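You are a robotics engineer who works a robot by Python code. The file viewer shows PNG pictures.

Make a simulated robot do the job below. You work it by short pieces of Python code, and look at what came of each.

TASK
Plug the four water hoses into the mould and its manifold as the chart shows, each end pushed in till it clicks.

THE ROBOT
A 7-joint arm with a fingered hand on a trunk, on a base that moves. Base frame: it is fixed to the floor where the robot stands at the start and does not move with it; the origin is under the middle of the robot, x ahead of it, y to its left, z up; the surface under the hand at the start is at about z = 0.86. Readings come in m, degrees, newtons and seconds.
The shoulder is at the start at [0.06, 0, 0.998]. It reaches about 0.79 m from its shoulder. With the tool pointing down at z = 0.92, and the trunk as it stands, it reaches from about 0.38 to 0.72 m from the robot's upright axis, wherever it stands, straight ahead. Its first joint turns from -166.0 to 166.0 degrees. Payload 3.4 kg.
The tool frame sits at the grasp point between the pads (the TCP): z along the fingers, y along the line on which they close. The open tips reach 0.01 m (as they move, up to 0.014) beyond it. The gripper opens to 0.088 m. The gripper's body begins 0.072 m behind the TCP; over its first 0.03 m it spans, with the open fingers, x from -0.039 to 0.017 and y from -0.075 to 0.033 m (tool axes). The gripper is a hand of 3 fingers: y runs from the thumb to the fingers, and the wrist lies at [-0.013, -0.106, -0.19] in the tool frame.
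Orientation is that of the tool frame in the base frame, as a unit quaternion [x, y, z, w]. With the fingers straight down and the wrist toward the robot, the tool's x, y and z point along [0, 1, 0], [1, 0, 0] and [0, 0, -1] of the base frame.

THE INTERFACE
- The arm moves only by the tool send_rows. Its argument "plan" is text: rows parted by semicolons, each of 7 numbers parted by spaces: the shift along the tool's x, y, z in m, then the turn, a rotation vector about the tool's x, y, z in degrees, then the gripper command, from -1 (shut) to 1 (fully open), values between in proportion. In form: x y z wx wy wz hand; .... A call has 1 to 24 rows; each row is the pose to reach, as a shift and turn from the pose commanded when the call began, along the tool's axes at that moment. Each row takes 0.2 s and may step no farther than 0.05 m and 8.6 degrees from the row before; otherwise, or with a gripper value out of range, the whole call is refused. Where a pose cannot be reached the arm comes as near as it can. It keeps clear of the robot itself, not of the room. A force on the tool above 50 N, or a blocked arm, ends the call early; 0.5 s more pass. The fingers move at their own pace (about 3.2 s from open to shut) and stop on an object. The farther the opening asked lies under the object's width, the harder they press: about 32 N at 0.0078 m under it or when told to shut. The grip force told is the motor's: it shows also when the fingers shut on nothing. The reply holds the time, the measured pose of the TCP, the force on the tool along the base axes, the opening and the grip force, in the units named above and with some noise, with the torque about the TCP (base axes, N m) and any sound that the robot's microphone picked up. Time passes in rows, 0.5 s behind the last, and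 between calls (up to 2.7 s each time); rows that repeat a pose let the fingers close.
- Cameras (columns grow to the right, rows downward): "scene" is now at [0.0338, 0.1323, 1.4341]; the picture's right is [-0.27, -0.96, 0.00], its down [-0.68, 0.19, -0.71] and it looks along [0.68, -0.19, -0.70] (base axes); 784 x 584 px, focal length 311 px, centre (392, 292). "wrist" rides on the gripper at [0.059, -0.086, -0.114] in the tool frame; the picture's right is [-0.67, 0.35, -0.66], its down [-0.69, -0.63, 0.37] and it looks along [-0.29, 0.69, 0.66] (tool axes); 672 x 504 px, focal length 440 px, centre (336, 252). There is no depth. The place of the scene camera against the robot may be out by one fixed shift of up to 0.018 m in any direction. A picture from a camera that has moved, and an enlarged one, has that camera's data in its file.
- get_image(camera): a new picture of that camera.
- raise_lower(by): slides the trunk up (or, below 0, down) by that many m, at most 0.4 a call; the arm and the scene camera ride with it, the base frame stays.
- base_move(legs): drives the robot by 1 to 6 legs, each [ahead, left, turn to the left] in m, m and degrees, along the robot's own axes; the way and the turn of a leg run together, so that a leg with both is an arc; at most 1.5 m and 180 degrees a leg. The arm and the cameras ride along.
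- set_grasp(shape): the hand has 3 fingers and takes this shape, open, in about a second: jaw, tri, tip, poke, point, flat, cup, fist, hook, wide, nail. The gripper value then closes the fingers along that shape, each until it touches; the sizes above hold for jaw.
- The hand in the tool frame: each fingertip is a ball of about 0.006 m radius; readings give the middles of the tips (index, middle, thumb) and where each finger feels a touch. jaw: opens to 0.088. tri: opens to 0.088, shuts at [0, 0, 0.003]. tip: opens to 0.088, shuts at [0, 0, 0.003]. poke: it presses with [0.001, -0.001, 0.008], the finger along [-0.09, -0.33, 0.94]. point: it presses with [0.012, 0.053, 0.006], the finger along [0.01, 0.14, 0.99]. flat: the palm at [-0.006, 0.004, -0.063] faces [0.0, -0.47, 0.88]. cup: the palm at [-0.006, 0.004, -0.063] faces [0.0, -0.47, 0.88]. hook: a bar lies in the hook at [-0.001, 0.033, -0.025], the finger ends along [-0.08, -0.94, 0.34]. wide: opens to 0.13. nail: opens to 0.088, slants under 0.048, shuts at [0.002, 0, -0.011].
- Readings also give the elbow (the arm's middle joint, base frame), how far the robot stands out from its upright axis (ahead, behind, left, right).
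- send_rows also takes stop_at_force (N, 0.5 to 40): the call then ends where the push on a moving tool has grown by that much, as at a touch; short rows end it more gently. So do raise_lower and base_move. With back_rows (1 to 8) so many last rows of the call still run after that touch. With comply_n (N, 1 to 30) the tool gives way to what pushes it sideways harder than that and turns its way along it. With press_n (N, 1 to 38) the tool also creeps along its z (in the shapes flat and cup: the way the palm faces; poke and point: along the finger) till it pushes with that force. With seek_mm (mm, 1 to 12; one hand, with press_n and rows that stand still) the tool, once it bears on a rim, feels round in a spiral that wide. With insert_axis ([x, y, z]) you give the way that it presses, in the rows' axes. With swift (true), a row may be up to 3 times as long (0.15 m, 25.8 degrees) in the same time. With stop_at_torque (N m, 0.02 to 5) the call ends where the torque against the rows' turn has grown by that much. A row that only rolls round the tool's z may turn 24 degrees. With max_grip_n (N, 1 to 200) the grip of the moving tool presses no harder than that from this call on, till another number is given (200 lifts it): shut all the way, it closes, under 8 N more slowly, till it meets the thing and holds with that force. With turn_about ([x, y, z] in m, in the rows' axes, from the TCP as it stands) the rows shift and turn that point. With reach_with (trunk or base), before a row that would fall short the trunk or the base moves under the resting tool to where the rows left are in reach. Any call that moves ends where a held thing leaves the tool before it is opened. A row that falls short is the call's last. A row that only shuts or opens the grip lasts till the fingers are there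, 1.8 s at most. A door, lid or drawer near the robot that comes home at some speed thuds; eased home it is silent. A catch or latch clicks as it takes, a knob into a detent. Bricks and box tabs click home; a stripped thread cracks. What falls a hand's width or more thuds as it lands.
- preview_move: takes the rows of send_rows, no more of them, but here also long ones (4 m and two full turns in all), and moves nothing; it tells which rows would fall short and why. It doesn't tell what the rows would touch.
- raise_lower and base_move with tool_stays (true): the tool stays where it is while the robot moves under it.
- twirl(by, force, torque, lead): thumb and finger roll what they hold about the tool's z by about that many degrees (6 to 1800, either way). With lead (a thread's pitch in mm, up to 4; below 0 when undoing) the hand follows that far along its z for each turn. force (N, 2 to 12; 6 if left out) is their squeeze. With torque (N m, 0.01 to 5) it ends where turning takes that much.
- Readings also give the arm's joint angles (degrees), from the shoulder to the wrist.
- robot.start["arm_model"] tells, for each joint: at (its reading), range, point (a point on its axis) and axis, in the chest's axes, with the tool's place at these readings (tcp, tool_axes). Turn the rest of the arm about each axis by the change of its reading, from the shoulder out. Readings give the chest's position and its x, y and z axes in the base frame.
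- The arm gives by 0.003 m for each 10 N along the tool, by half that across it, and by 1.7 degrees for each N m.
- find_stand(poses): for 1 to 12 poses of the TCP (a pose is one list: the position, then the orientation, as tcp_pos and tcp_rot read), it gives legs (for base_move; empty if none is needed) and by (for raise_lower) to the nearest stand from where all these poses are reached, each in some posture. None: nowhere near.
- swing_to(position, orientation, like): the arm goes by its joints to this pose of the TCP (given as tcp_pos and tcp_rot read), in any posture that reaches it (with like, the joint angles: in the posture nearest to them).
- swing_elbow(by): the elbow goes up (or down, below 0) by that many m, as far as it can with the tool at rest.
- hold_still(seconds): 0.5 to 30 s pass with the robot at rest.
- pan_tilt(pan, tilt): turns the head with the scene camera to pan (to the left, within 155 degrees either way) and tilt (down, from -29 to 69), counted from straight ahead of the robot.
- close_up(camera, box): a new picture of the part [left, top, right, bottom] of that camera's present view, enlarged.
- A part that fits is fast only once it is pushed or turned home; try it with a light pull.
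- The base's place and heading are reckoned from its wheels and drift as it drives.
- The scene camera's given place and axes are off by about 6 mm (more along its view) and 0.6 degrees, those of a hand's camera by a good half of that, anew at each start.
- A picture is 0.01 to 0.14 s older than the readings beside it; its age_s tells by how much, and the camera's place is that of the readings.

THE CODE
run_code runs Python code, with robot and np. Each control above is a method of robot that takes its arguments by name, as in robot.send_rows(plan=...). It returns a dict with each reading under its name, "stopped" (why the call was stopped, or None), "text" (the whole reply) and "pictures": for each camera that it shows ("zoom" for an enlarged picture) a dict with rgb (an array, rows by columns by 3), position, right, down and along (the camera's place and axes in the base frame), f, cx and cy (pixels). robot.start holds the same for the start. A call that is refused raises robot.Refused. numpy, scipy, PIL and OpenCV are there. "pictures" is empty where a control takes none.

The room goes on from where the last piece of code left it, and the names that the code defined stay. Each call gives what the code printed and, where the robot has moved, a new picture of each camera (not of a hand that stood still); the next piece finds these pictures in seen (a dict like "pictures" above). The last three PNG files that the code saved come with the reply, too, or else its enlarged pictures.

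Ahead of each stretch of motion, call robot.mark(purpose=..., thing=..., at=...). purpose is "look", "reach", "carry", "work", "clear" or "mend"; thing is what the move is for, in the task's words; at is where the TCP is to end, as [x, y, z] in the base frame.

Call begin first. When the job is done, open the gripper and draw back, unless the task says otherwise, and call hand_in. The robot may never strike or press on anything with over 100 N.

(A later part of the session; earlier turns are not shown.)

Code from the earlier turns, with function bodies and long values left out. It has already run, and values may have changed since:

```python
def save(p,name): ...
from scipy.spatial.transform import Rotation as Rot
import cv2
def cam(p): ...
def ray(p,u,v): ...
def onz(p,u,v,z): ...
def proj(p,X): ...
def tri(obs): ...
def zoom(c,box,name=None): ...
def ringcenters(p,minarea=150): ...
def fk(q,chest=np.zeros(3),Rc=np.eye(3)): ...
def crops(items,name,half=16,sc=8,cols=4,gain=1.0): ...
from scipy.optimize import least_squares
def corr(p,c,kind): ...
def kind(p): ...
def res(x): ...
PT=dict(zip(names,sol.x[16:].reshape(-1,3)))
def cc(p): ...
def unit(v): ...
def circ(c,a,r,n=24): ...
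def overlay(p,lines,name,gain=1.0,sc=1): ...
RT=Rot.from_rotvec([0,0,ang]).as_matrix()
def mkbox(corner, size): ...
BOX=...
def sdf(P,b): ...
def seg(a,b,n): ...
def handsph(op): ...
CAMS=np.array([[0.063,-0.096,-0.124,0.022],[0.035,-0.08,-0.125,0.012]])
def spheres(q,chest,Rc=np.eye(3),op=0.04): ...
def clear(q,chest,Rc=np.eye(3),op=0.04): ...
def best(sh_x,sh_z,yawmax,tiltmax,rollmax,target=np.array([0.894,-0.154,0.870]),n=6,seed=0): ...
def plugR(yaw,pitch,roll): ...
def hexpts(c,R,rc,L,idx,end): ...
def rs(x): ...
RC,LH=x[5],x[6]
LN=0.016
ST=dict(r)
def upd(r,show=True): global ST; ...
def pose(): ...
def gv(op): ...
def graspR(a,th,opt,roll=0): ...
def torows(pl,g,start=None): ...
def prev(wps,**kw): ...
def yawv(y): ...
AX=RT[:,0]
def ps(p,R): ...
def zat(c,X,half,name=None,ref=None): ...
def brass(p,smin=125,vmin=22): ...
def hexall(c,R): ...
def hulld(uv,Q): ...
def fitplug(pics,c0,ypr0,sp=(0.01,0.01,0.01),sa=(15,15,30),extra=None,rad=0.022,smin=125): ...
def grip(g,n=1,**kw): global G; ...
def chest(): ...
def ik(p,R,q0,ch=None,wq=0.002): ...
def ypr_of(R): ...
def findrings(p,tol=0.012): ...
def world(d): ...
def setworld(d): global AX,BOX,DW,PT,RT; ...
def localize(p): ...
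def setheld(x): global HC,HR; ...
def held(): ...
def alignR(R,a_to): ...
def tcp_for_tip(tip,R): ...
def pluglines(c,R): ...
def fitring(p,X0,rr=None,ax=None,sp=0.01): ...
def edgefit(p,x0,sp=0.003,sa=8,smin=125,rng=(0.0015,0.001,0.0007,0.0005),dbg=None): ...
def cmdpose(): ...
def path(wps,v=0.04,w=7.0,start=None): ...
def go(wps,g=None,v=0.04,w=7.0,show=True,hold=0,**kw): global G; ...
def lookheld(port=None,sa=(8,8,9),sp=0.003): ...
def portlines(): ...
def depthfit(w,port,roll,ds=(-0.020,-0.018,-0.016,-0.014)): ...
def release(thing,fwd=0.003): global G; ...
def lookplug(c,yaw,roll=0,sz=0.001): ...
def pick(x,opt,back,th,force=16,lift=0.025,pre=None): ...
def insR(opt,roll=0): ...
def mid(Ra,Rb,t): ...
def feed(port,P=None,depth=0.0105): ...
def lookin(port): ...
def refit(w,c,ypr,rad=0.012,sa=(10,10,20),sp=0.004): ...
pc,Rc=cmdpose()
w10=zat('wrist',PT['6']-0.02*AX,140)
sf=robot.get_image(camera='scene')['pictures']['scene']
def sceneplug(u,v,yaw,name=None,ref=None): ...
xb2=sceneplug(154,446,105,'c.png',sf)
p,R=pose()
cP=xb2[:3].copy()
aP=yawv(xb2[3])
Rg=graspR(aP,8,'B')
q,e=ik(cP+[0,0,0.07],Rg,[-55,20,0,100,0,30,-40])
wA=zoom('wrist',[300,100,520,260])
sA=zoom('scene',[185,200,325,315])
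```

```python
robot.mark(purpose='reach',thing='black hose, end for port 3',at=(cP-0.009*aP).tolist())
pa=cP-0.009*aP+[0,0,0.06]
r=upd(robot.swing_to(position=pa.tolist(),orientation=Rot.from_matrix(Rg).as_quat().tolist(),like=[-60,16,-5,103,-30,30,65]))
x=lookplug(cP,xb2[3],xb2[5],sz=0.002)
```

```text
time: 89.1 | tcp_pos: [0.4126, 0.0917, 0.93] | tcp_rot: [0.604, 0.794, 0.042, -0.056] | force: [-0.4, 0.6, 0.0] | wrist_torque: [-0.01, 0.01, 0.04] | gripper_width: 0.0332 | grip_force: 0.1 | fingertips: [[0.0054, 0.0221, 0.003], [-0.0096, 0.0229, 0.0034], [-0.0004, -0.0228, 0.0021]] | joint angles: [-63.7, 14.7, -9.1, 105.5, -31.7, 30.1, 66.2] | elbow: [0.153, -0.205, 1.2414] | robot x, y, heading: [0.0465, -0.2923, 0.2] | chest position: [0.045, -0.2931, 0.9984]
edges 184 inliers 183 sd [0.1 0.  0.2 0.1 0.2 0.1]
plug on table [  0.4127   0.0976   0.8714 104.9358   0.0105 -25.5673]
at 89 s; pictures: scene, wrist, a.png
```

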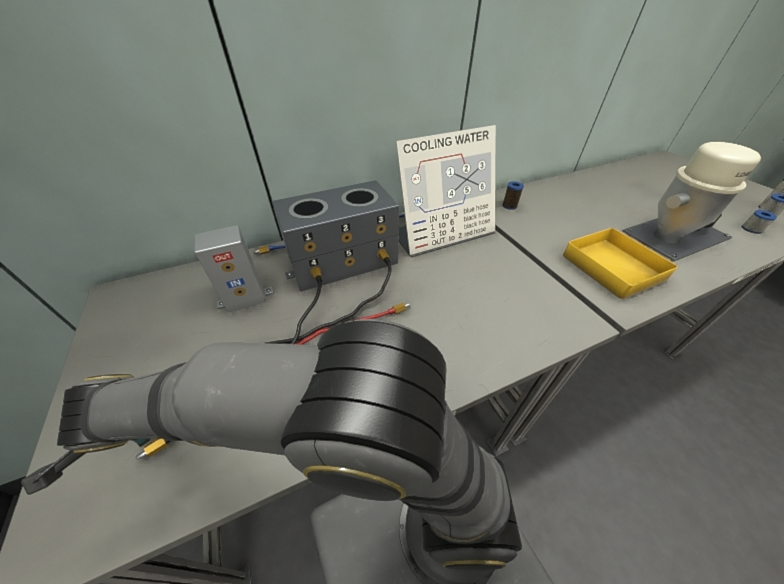

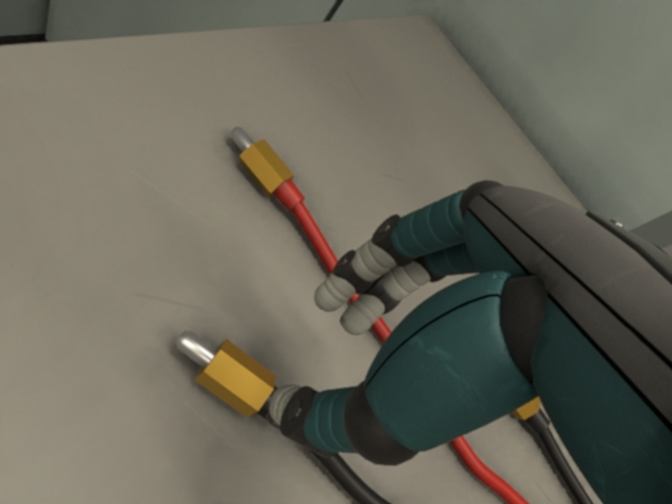

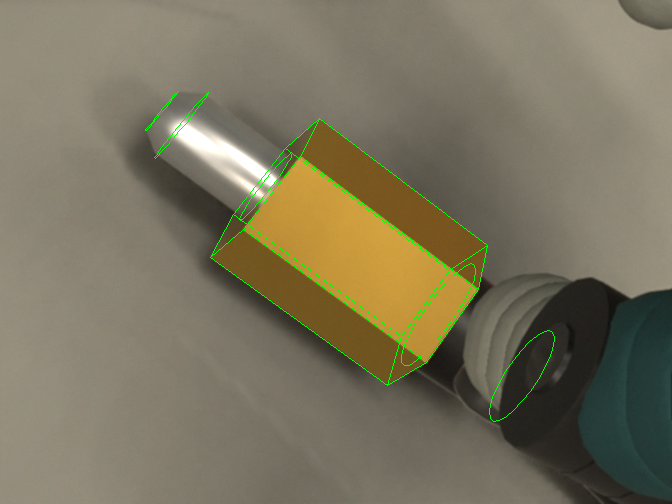

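```python
def pick(x,opt,back,th,roll,z,force=200,lift=0.025,droll=0):
    cP=x[:3].copy();aP=yawv(x[3]);Rg=graspR(aP,th,opt,roll);pg=cP-back*aP+0.001*Rg[:,1]
    r=go([(np.r_[pg[:2],z+0.015],Rg),(np.r_[pg[:2],z],Rg)],g=gv(0.032),v=0.0125,stop_at_force=6)
    w=zat('wrist',cP,120);x=edgefit(w,x,rng=(0.0025,0.0015,0.001,0.0007,0.0005));setheld(x);print('before shutting, in tool',HC,HR[:,0])
    return x
def shutlift(force=200,lift=0.025):
    r=grip(-1,3,max_grip_n=force)
    if ST['grip_force']>8 and ST['gripper_width']>0.005:
        p,R=cmdpose();r=go([(p+[0,0,lift],None)],v=0.009)
    return r
x=pick(x,'B',0.009,8,2,0.8742)
zc=HC[2]-HC[0]*HR[2,0]/HR[0,0];print(zc)
if 0.0012<zc<0.0045:
    r=shutlift();w10,s10=lookheld(sa=(10,10,20))
```

```text
time: 92.3 | tcp_pos: [0.4163, 0.0896, 0.8741] | tcp_rot: [0.61, 0.789, 0.028, -0.067] | force: [-0.8, -0.3, -0.8] | wrist_torque: [0.01, 0.02, 0.02] | gripper_width: 0.0332 | grip_force: 0.1 | fingertips: [[0.0054, 0.0221, 0.003], [-0.0096, 0.0229, 0.0034], [-0.0004, -0.0228, 0.0021]] | joint angles: [-63.7, 21.2, -10.6, 107.2, -33.3, 23.6, 70.4] | elbow: [0.1656, -0.1869, 1.2282] | joints allow a turn about the tool's z of: [110.0, -160.0] | robot x, y, heading: [0.0465, -0.2923, 0.2] | chest position: [0.0451, -0.293, 0.9984]
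edges 191 inliers 190 sd [0.1 0.  0.1 0.1 0.2 0.1]
before shutting, in tool [ 0.0092 -0.0016  0.0052] [ 0.9902 -0.0017  0.1398]
0.0038653975585470433
time: 94.9 | tcp_pos: [0.4167, 0.0898, 0.8742] | tcp_rot: [0.61, 0.789, 0.028, -0.068] | force: [0.0, -0.4, 1.3] | mean force: [-0.23, 0.04, 0.26] | wrist_torque: [-0.01, 0.01, -0.01] | gripper_width: 0.0089 | grip_force: 32.1 | fingertips: [[0.0046, 0.0122, 0.0025], [-0.0119, 0.0076, 0.0027], [0.0016, -0.0132, 0.002]] | touch: [[0.0047, 0.0085, 0.0037], [-0.0122, 0.0051, 0.0018], [0.0, -0.0099, 0.0023]] | joint angles: [-63.5, 21.2, -10.4, 107.1, -33.1, 23.5, 70.2] | elbow: [0.1679, -0.1831, 1.228] | joints allow a turn about the tool's z of: [110.0, -160.0] | robot x, y, heading: [0.0465, -0.2923, 0.2] | chest position: [0.045, -0.293, 0.9984]
time: 96.4 | tcp_pos: [0.4177, 0.089, 0.8983] | tcp_rot: [0.61, 0.789, 0.028, -0.067] | force: [0.3, 0.1, 0.4] | wrist_torque: [0.0, -0.03, -0.01] | gripper_width: 0.0089 | grip_force: 31.8 | fingertips: [[0.0045, 0.0095, 0.0023], [-0.0082, 0.0087, 0.0035], [-0.0021, -0.0131, 0.0015]] | touch: [[0.0048, 0.0071, 0.0018], [-0.0077, 0.0069, 0.0028], [-0.0009, -0.0096, 0.0022]] | joint angles: [-62.0, 18.3, -8.7, 105.9, -30.6, 27.3, 66.4] | elbow: [0.1631, -0.1933, 1.2353] | joints allow a turn about the tool's z of: [100.0, -20.0] | robot x, y, heading: [0.0465, -0.2923, 0.2] | chest position: [0.0451, -0.293, 0.9984]
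edges 189 inliers 184 sd [0.1 0.  0.1 0.1 0.1 0.1]
plug [  0.4095   0.0948   0.8968 123.7337  -0.3609 -27.7797] in tool [ 0.0073 -0.0064  0.0028] [ 0.9336 -0.3251  0.1507]
at 98 s; pictures: scene, wrist, a.png, b.png
```

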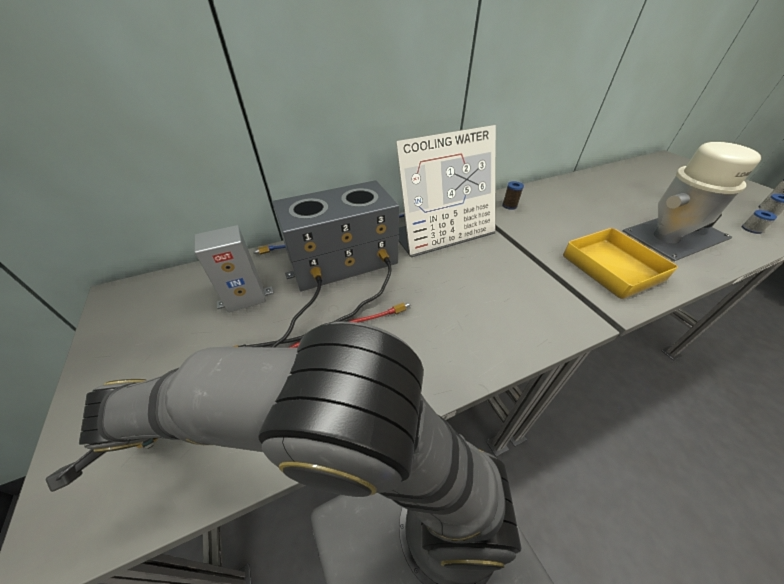

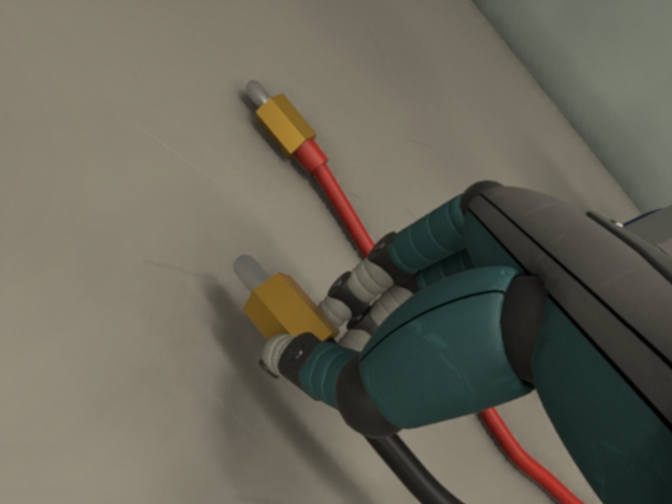

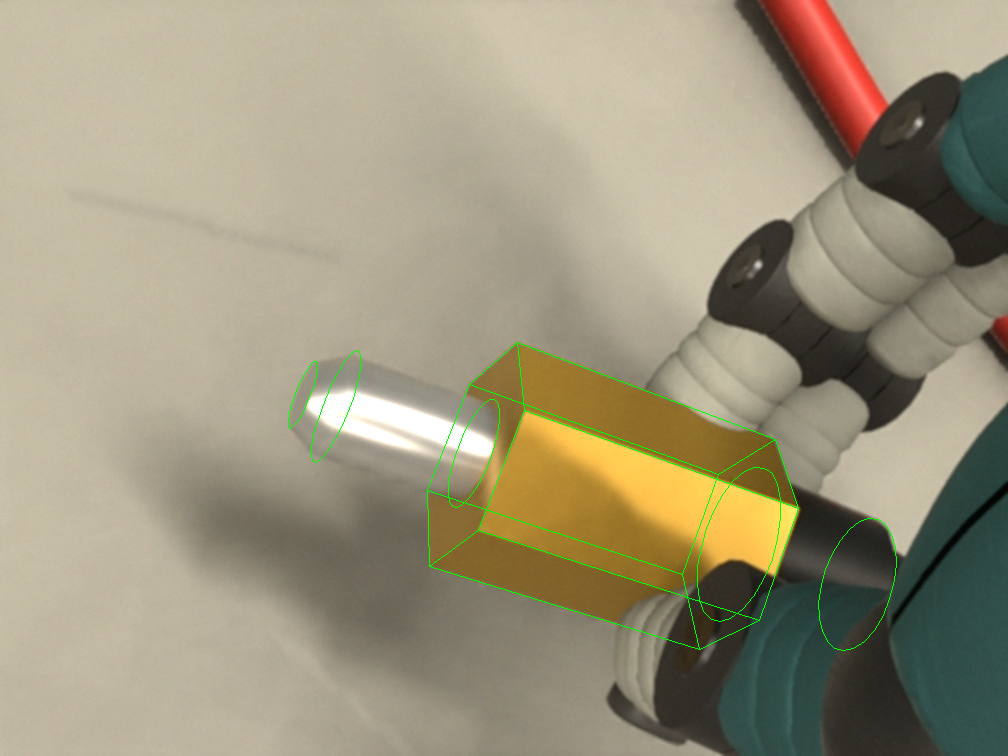

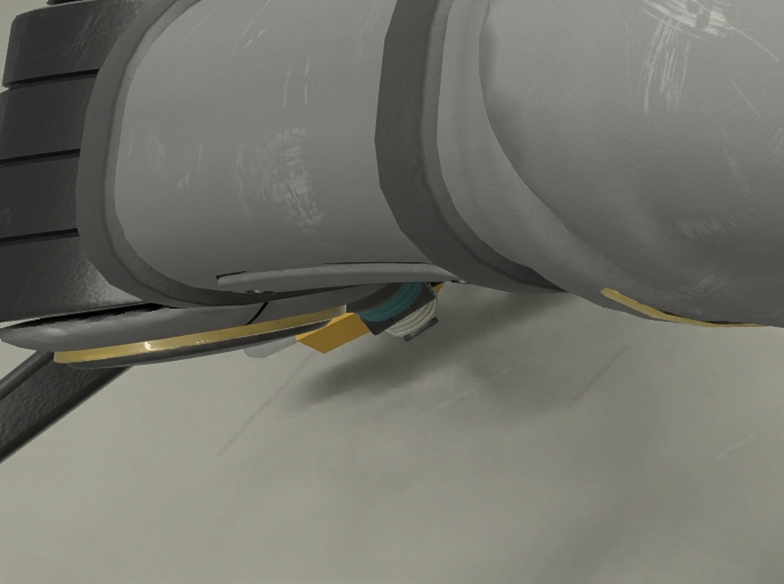

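```python
p,R=pose();Ri=insR('B');pi_=tcp_for_tip(PT['3']-0.022*AX,Ri);print(pi_)
robot.mark(purpose='carry',thing='black hose end to port 3',at=pi_.tolist())
wp=[([0.45,-0.06,1.03],mid(R,Ri,0.3)),([0.51,-0.27,1.10],mid(R,Ri,0.62)),([0.565,-0.44,1.03],mid(R,Ri,0.9)),(pi_,Ri)]
prev(wp)
r=go(wp,v=0.042,w=7.2)
w10,s10=lookheld('3',sa=(15,15,20))
```

```text
[ 0.6188 -0.4436  0.9917]
20 rows: every row is in reach
fingertips at the last pose, as now bent (base frame): [[0.617, -0.455, 0.99], [0.609, -0.441, 0.991], [0.634, -0.44, 0.995]]
time: 102.9 | tcp_pos: [0.6192, -0.4495, 0.9903] | tcp_rot: [0.981, -0.177, 0.076, 0.014] | force: [0.4, 0.5, -1.3] | wrist_torque: [-0.01, -0.01, 0.01] | gripper_width: 0.0 | grip_force: 18.0 | fingertips: [[0.0038, -0.0157, -0.008], [-0.0085, 0.0038, 0.0042], [-0.0135, 0.0099, -0.0051]] | touch: [[0.0049, 0.0099, -0.0483], -, [0.0037, -0.0109, -0.051]] | joint angles: [-13.6, 46.9, -38.5, 52.5, -10.8, 83.8, 100.2] | elbow: [0.3115, -0.2659, 1.1576] | joints allow a turn about the tool's z of: [10.0, -190.0] | robot x, y, heading: [0.0465, -0.2923, 0.2] | chest position: [0.0453, -0.2919, 0.9981]
Traceback (most recent call last):
  File "code52", line 7, in <module>
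    w10,s10=lookheld('3',sa=(15,15,20))
            ~~~~~~~~^^^^^^^^^^^^^^^^^^^
  File "code30", line 35, in lookheld
    x=fitplug([w],c,ypr_of(Rp),sp=(sp,)*3,sa=sa,rad=0.018);x=edgefit(w,x);setheld(x)
  File "code18", line 14, in fitplug
    Q=np.vstack([c[:,0] for c in cs if cv2.contourArea(c)>(0.003*sc)**2 and np.linalg.norm(c[:,0].mean(0)-uv)<rad*sc])+0.5
      ~~~~~~~~~^^^^^^^^^^^^^^^^^^^^^^^^^^^^^^^^^^^^^^^^^^^^^^^^^^^^^^^^^^^^^^^^^^^^^^^^^^^^^^^^^^^^^^^^^^^^^^^^^^^^^^^
ValueError: need at least one array to concatenate
at 103 s; pictures: scene, wrist, 334_zoom.png
```

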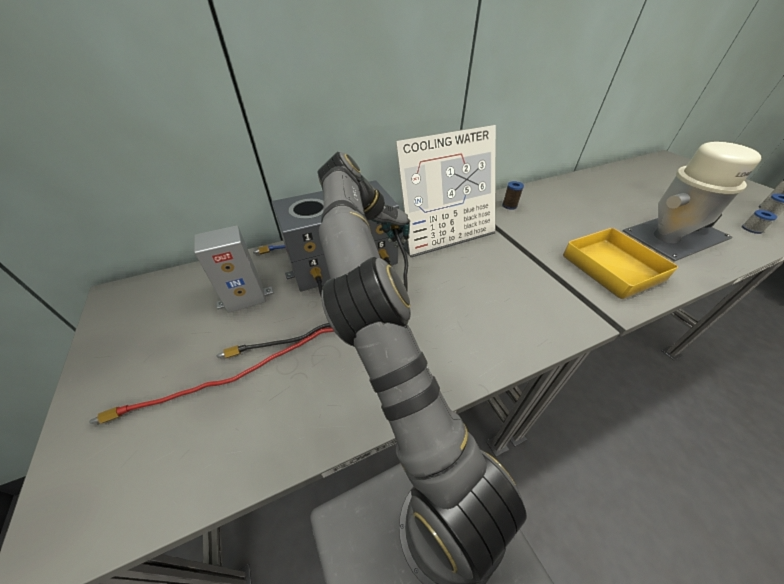

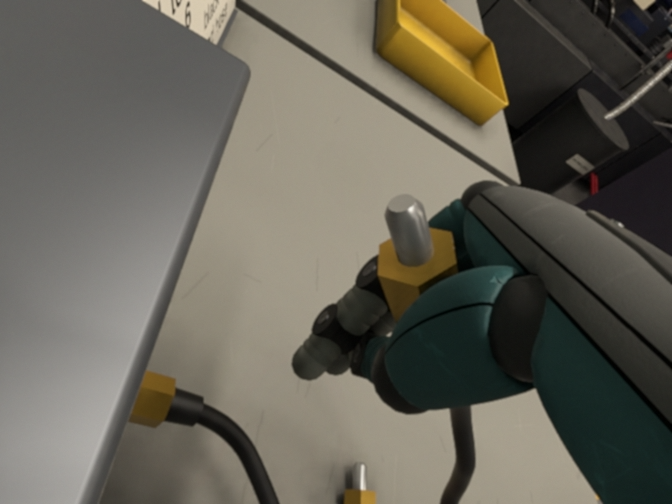

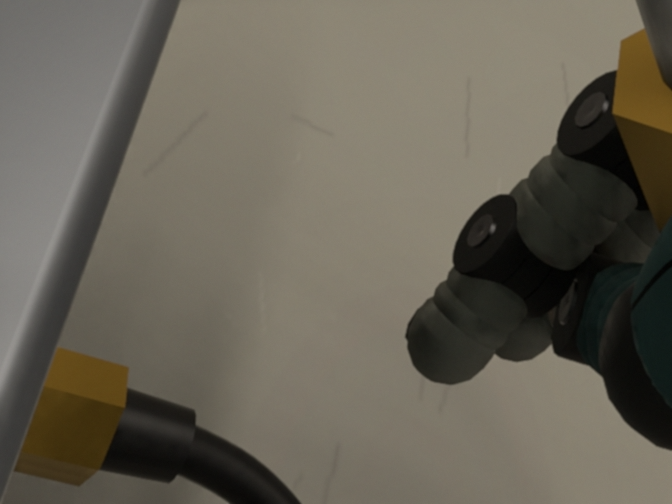

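```python
p,R=pose()
w=zoom('wrist',[310,170,520,330])
a0=R@unit([0.8,-0.2,-0.55]);c0=p+R@[0.012,-0.002,-0.052]
x=fitplug([w],c0,[np.degrees(np.arctan2(a0[1],a0[0])),np.degrees(np.arcsin(a0[2])),0],sp=(.006,)*3,sa=(20,20,30),rad=0.03);x=edgefit(w,x);setheld(x);print(x,HC,HR[:,0])
overlay(w,pluglines(*held()),'a.png',1.5)
s=zoom('scene',[300,170,480,340],'b.png')
```

```text
edges 82 inliers 81 sd [0.1 0.2 0.1 0.4 0.3 0.4]
[  0.6166  -0.446    1.0392 -11.0015  41.3842  12.2624] [ 0.004  -0.0023 -0.0488] [ 0.8332 -0.1229 -0.5392]
at 103 s; pictures: a.png, b.png
```

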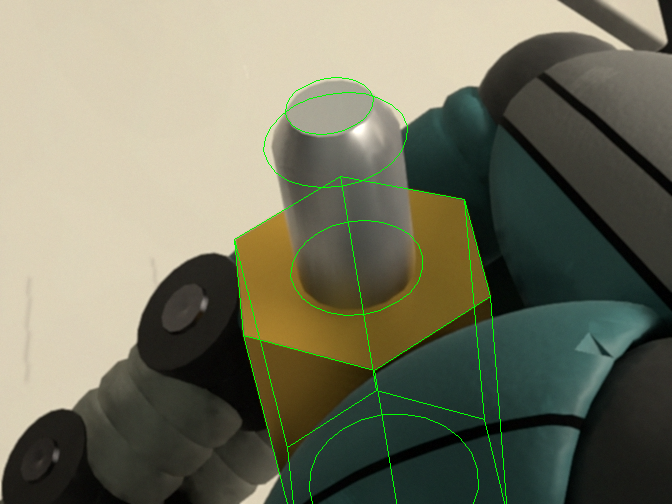

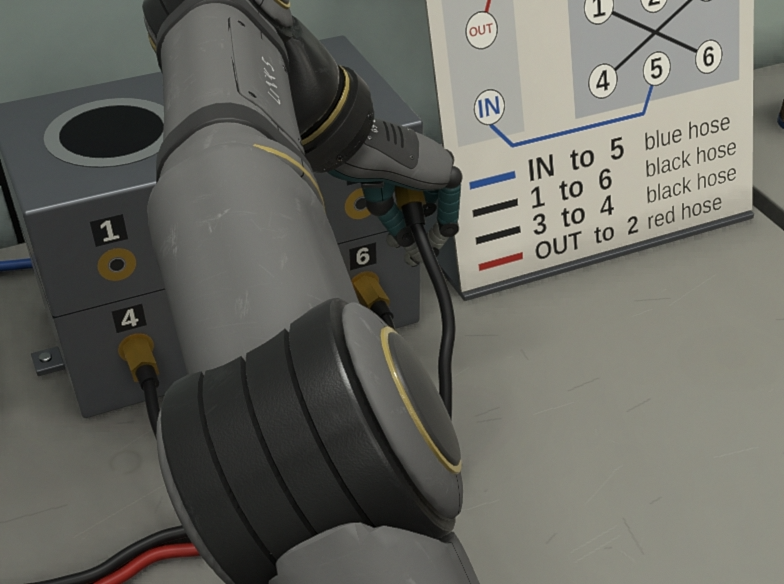

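```python
RN=0.0046
Rg=graspR(yawv(-8),8,'B')
robot.mark(purpose='mend',thing='lay down the black hose end that slid in the hand',at=[0.57,-0.515,0.876])
r=go([([0.58,-0.505,0.93],Rg),([0.57,-0.515,0.876],Rg)],v=0.03)
r=grip(gv(0.034),3)
```

```text
time: 106.4 | tcp_pos: [0.5699, -0.5132, 0.8788] | tcp_rot: [0.995, -0.069, 0.07, 0.003] | force: [-0.4, 0.1, -0.6] | wrist_torque: [0.05, 0.01, 0.0] | gripper_width: 0.0 | grip_force: 14.0 | fingertips: [[0.0039, -0.0062, -0.0014], [-0.0045, 0.0046, 0.0053], [-0.0097, 0.0087, -0.0045]] | touch: [[0.0102, 0.0122, -0.0504], -, [0.0019, -0.0101, -0.0479]] | joint angles: [-14.4, 39.4, -39.3, 88.1, -15.9, 48.0, 94.9] | elbow: [0.2932, -0.2686, 1.1824] | joints allow a turn about the tool's z of: [70.0, -60.0] | robot x, y, heading: [0.0465, -0.2923, 0.2] | chest position: [0.0451, -0.292, 0.9981]
time: 108.4 | tcp_pos: [0.57, -0.5132, 0.8787] | tcp_rot: [0.995, -0.069, 0.07, 0.003] | force: [0.1, 0.0, -0.9] | mean force: [0.07, 0.09, -0.33] | wrist_torque: [0.01, 0.04, 0.04] | gripper_width: 0.0347 | grip_force: 0.0 | fingertips: [[0.0043, 0.023, 0.0033], [-0.009, 0.0233, 0.0029], [-0.0004, -0.0243, 0.0023]] | joint angles: [-14.4, 39.5, -39.3, 88.0, -15.9, 48.0, 94.9] | elbow: [0.2932, -0.2686, 1.1824] | joints allow a turn about the tool's z of: [70.0, -60.0] | robot x, y, heading: [0.0465, -0.2923, 0.2] | chest position: [0.0451, -0.2919, 0.9981]
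at 108 s; pictures: scene, wrist
```

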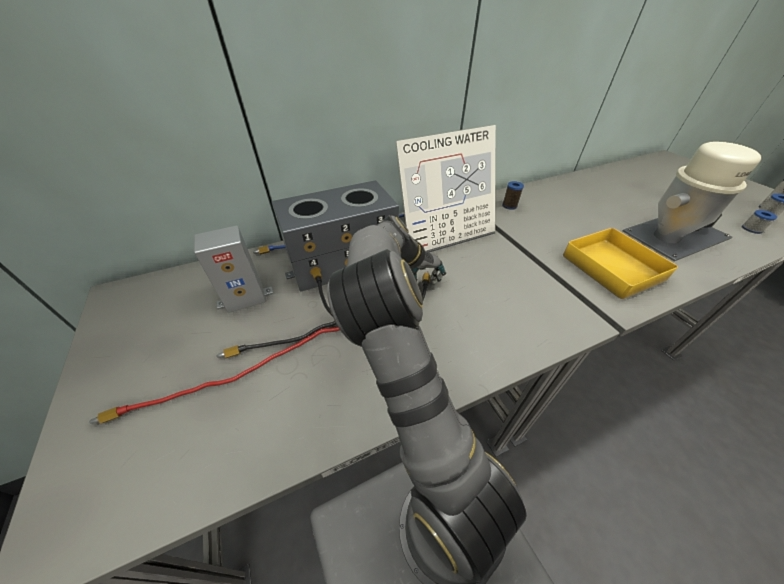

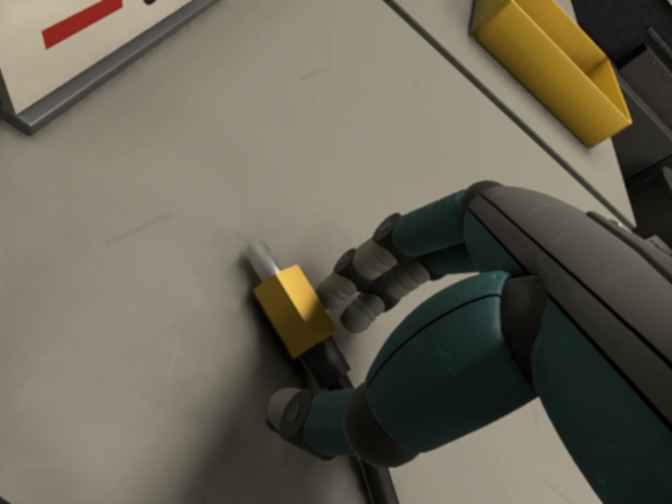

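```python
p,R=pose()
x=lookplug(np.array([0.58,-0.525,0.869]),-20,sz=0.004);setheld(x);print(HC,HR[:,0],cmdpose()[0])
```

```text
edges 179 inliers 174 sd [0.1 0.1 0.2 0.2 0.3 0.1]
plug on table [  0.5788  -0.523    0.8703 -34.7727  -2.2812   0.0282]
[0.0088 0.0086 0.0097] [0.8774 0.4515 0.1624] [ 0.5699 -0.5128  0.8786]
at 108 s; pictures: scene, wrist, a.png
```

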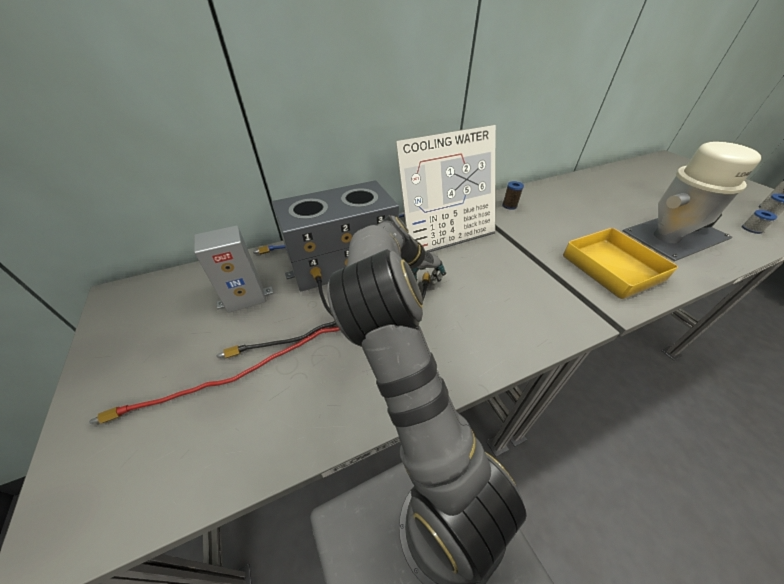

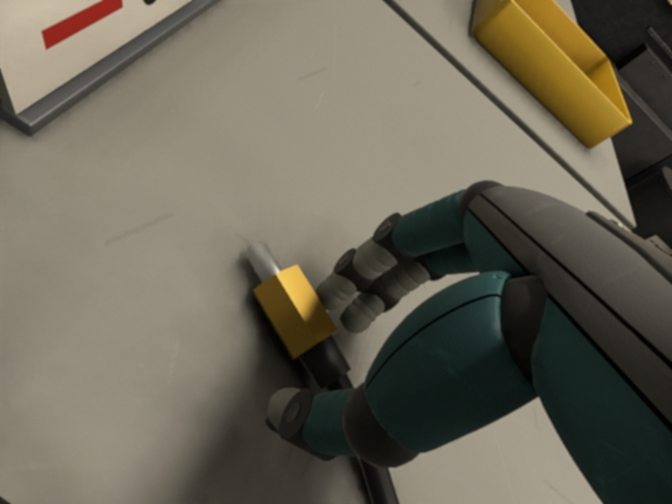

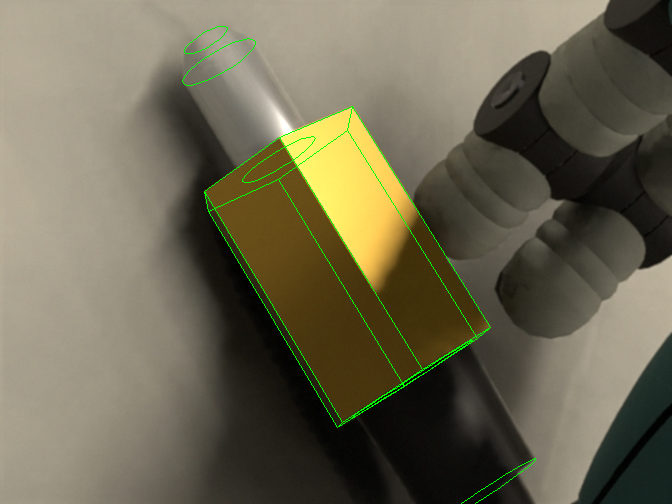

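```python
aH=yawv(-15);Rg=graspR(aH,6,'B',4);pg=np.r_[(x[:3]-0.002*aH)[:2],0.8735]
print('cam clearance',sdf(pg+Rg@CAMS[0,:3],BOX['mould'])-0.018)
r=go([(pg+[0,0,0.003],Rg),(pg,Rg)],v=0.004,w=3,stop_at_force=6)
r=grip(-1,3,max_grip_n=9)
setheld(np.r_[x[:3],-18,0,-10]);w10,s10=lookheld(sa=(15,10,20))
```

```text
cam clearance 0.0144185773840089
time: 109.8 | tcp_pos: [0.5771, -0.5214, 0.8735] | tcp_rot: [0.989, -0.133, 0.057, -0.029] | force: [-0.3, -1.0, 0.1] | wrist_torque: [0.02, 0.0, 0.0] | gripper_width: 0.0347 | grip_force: 0.1 | fingertips: [[0.0043, 0.023, 0.0033], [-0.009, 0.0233, 0.0029], [-0.0004, -0.0243, 0.0023]] | joint angles: [-8.0, 44.6, -36.3, 77.7, -9.6, 56.9, 94.0] | elbow: [0.3055, -0.2844, 1.1668] | joints allow a turn about the tool's z of: [50.0, -190.0] | robot x, y, heading: [0.0465, -0.2923, 0.2] | chest position: [0.0452, -0.292, 0.9981]
time: 111.7 | tcp_pos: [0.5766, -0.5217, 0.8733] | tcp_rot: [0.989, -0.133, 0.057, -0.029] | force: [-0.4, 0.2, 0.5] | mean force: [0.1, 0.0, -0.07] | wrist_torque: [-0.03, -0.01, 0.01] | gripper_width: 0.0177 | grip_force: 8.9 | fingertips: [[0.0037, 0.015, 0.0037], [-0.0109, 0.0115, 0.0026], [-0.0001, -0.0134, 0.0018]] | touch: [[0.0042, 0.0106, 0.0023], [-0.0086, 0.0073, 0.002], [-0.0007, -0.0104, 0.0028]] | joint angles: [-8.0, 44.5, -36.3, 77.8, -9.6, 56.8, 94.1] | elbow: [0.3055, -0.2844, 1.1668] | joints allow a turn about the tool's z of: [50.0, -190.0] | robot x, y, heading: [0.0465, -0.2923, 0.2] | chest position: [0.0452, -0.292, 0.9981]
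edges 136 inliers 125 sd [0.1 0.1 0.2 0.3 0.3 0.2]
plug [  0.5817  -0.5217   0.8699 -30.9114  -2.6228 -12.9318] in tool [ 0.0046 -0.0011  0.004 ] [0.9531 0.2748 0.127 ]
at 112 s; pictures: scene, wrist, a.png, b.png
```

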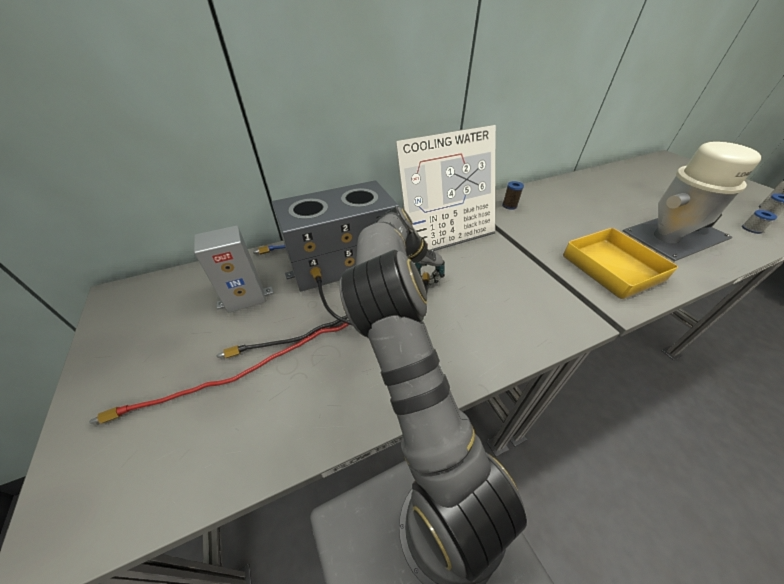

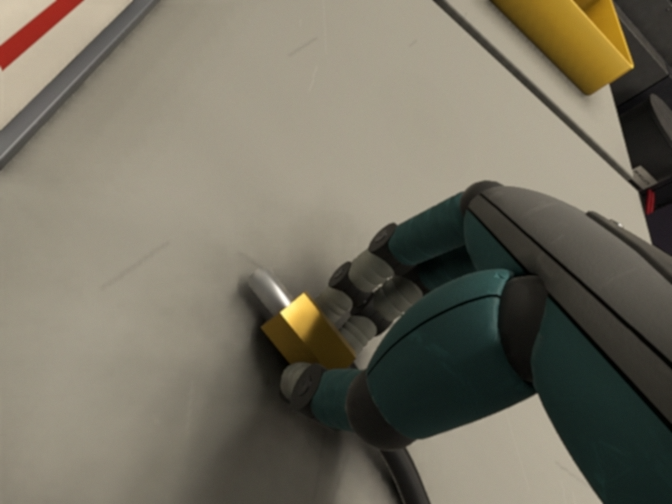

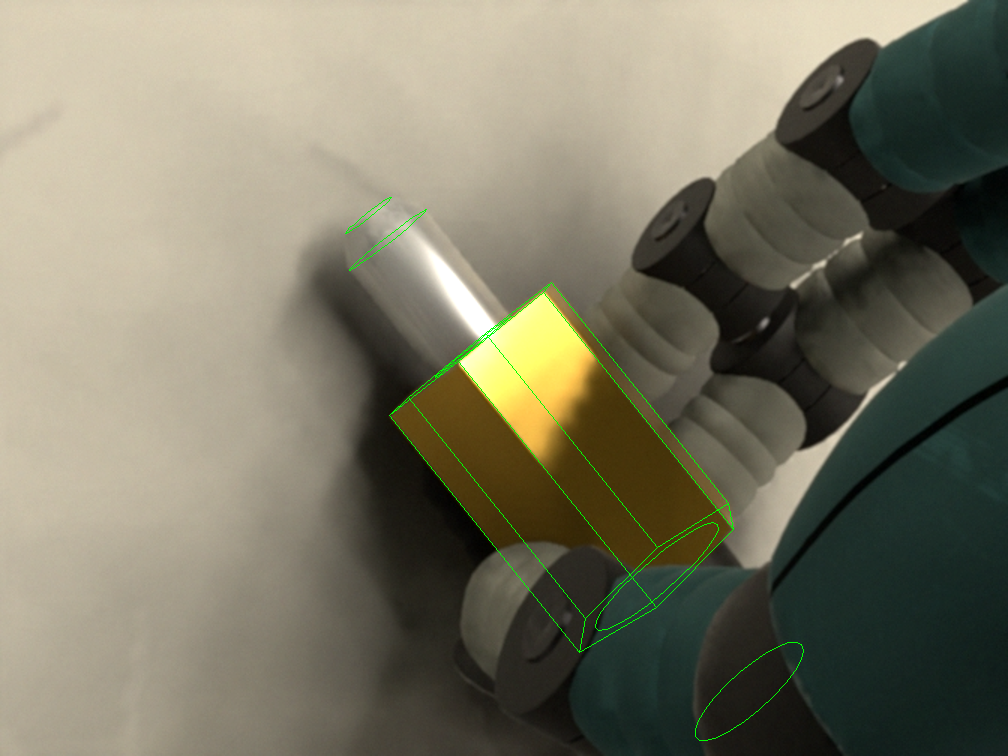

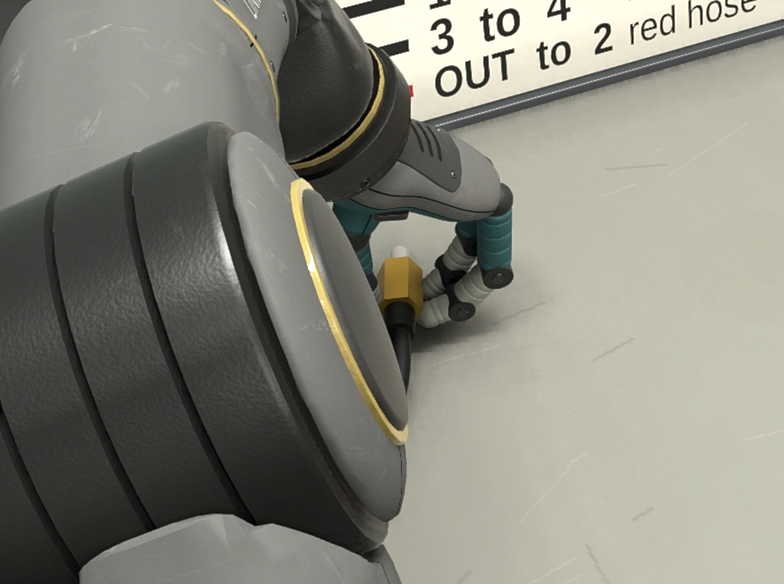

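```python
p,R=pose();Ri=insR('B');pi_=tcp_for_tip(PT['3']-0.014*AX,Ri);print(pi_)
robot.mark(purpose='carry',thing='black hose end to port 3',at=pi_.tolist())
wp=[(p+[0,0.004,0.04],mid(R,Ri,0.25)),(pi_-0.02*AX+[0,-0.008,-0.004],mid(R,Ri,0.9)),(pi_,Ri)]
r=go(wp,v=0.024,max_grip_n=8)
w10,s10=lookheld('3',sa=(15,15,20))
```

```text
[ 0.6316 -0.4428  0.9935]
time: 114.1 | tcp_pos: [0.631, -0.4427, 0.9912] | tcp_rot: [0.99, 0.126, 0.065, -0.009] | force: [0.3, -1.0, 0.3] | wrist_torque: [0.0, -0.03, 0.0] | gripper_width: 0.0155 | grip_force: 7.8 | fingertips: [[0.0055, 0.0135, 0.0028], [-0.0087, 0.0107, 0.003], [-0.0001, -0.0147, 0.0033]] | touch: [[0.0058, 0.0098, 0.0019], [-0.0082, 0.0072, 0.0027], [-0.0003, -0.0111, 0.0039]] | joint angles: [-14.7, 32.2, -32.5, 73.1, -16.2, 57.3, 74.1] | elbow: [0.2686, -0.2706, 1.2012] | joints allow a turn about the tool's z of: [40.0, -140.0] | robot x, y, heading: [0.0465, -0.2923, 0.2] | chest position: [0.0452, -0.2919, 0.9981]
edges 90 inliers 89 sd [0.1 0.1 0.2 0.8 1.1 0.2]
plug [  0.6353  -0.4397   0.9893   3.6451   6.348  -18.3428] in tool [ 0.0046 -0.0018  0.0026] [0.9822 0.1872 0.0179]
tip-port (along,left,up) mm [-15.2   3.3   2.5]
at 114 s; pictures: scene, wrist, a.png, b.png
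```

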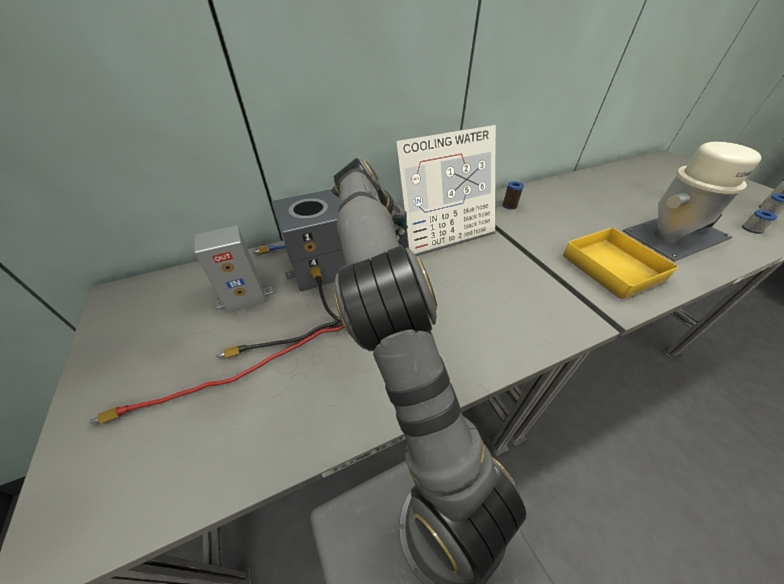

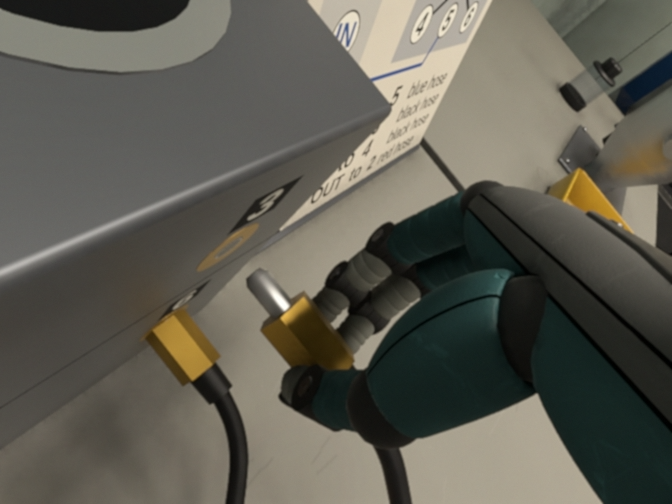

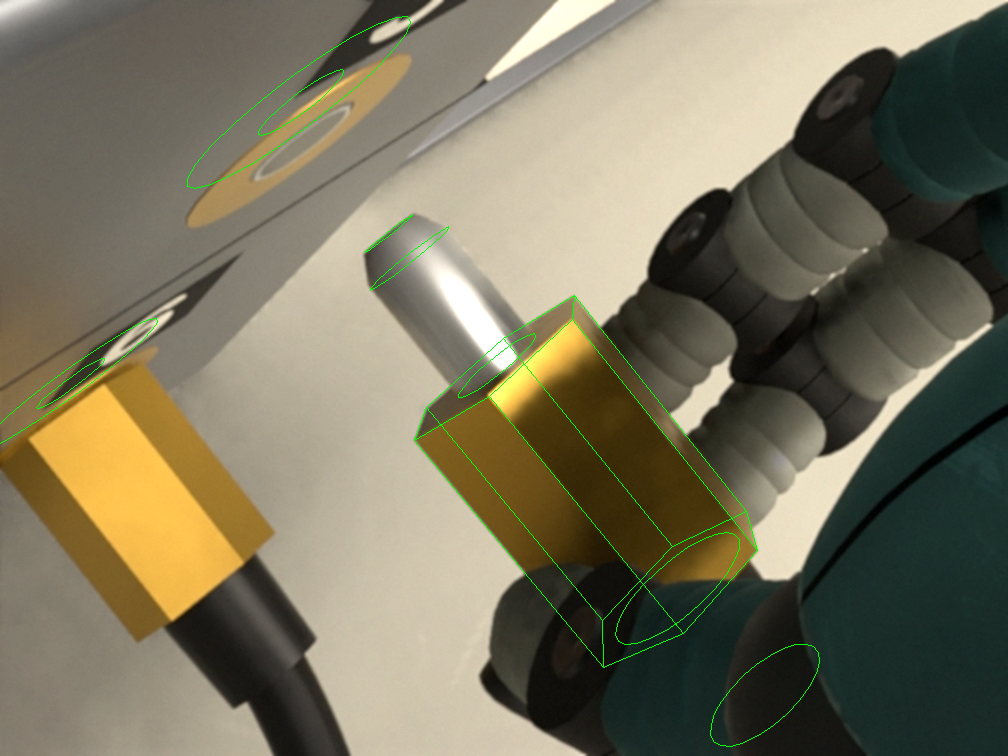

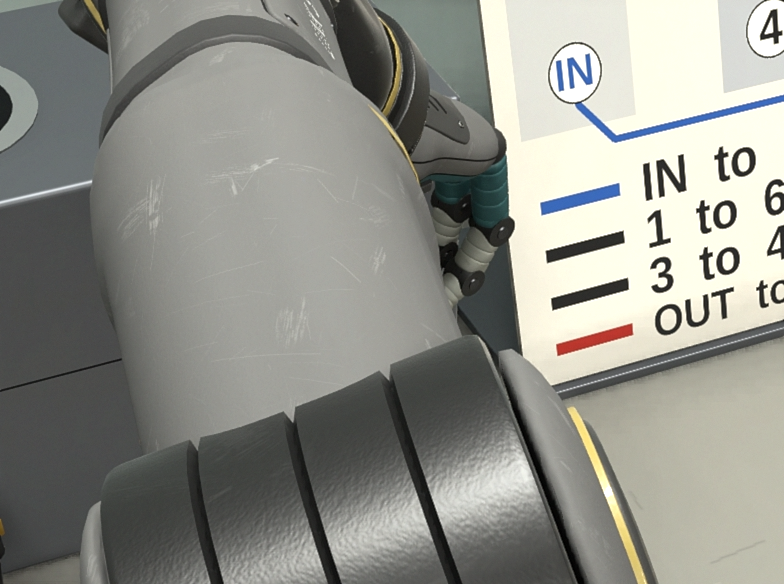

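```python
def fitring(p,X0,rr=0.0131,smin=75,sp=0.005):
    q=cc(p);sc=q['f']/((X0-q['position'])@q['along']);uv=proj(q,X0)
    cs,_=cv2.findContours(brass(p,smin),cv2.RETR_EXTERNAL,cv2.CHAIN_APPROX_NONE)
    cs=[c[:,0] for c in cs if cv2.contourArea(c)>(0.004*sc)**2];Q=min(cs,key=lambda c:np.linalg.norm(c.mean(0)-uv))+0.5
    def f(y,s):
        d=(hulld(proj(q,circ(X0+y*1e-3,AX,rr,64)[:-1]),Q)+0.5)/sc/s
        return np.r_[np.where(d>0,np.sqrt(2*(np.sqrt(1+d*d)-1)),d/np.sqrt(1+d*d)),y*1e-3/sp]
    y=np.zeros(3)
    for s in(0.004,0.0015,0.0005,0.0002): y=least_squares(f,y,args=(s,)).x
    return X0+y*1e-3
P3=fitring(w10,PT['3']);print(P3,PT['3'],w10['age_s'])
q=cc(w10);o,d=ray(q,301/1.5,141/1.5);P3m=o+d*((PT['3']-o)@q['along'])/(d@q['along']);print(P3m)
p,R=pose();Ri=alignR(R,AX)
r=go([(tcp_for_tip(P3m-0.005*AX,Ri),Ri)],v=0.004,w=3)
w10,s10=lookheld('3');P3=fitring(w10,P3m);c,Rp=held();print(P3,RT.T@(c+Rp[:,0]*(LH/2+LN)-P3)*1000)
overlay(w10,pluglines(c,Rp)+[circ(P3,AX,rr) for rr in(0.005,0.0131)],'a.png',1.5,sc=1.5)
```

```text
[ 0.6755 -0.4331  0.9991] [ 0.6801 -0.4415  0.9901] 0.027
[ 0.6773 -0.4398  0.9885]
time: 115.6 | tcp_pos: [0.6376, -0.4409, 0.9902] | tcp_rot: [0.996, 0.082, 0.012, -0.013] | force: [0.5, 0.2, -0.4] | wrist_torque: [-0.03, 0.01, -0.02] | gripper_width: 0.0155 | grip_force: 7.5 | fingertips: [[0.0055, 0.0135, 0.0028], [-0.0087, 0.0107, 0.003], [-0.0001, -0.0147, 0.0033]] | touch: [[0.0056, 0.0101, 0.0026], [-0.0074, 0.0069, 0.0033], [-0.0011, -0.0115, 0.0033]] | joint angles: [-10.7, 41.6, -31.2, 57.4, -13.1, 71.3, 72.9] | elbow: [0.3002, -0.2738, 1.173] | joints allow a turn about the tool's z of: [20.0, -130.0] | robot x, y, heading: [0.0465, -0.2923, 0.2] | chest position: [0.0452, -0.2919, 0.9981]
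edges 88 inliers 86 sd [0.1 0.1 0.2 0.5 0.6 0.2]
plug [  0.6416  -0.4391   0.9861  -2.153   -1.1436 -18.0964] in tool [ 0.0042 -0.001   0.0042] [0.9787 0.2012 0.0407]
tip-port (along,left,up) mm [-8.6  1.1 -4.6]
[ 0.675  -0.3712  1.0809] [ -1.7757 -69.0812 -95.4029]
at 116 s; pictures: scene, wrist, b.png, a.png
```

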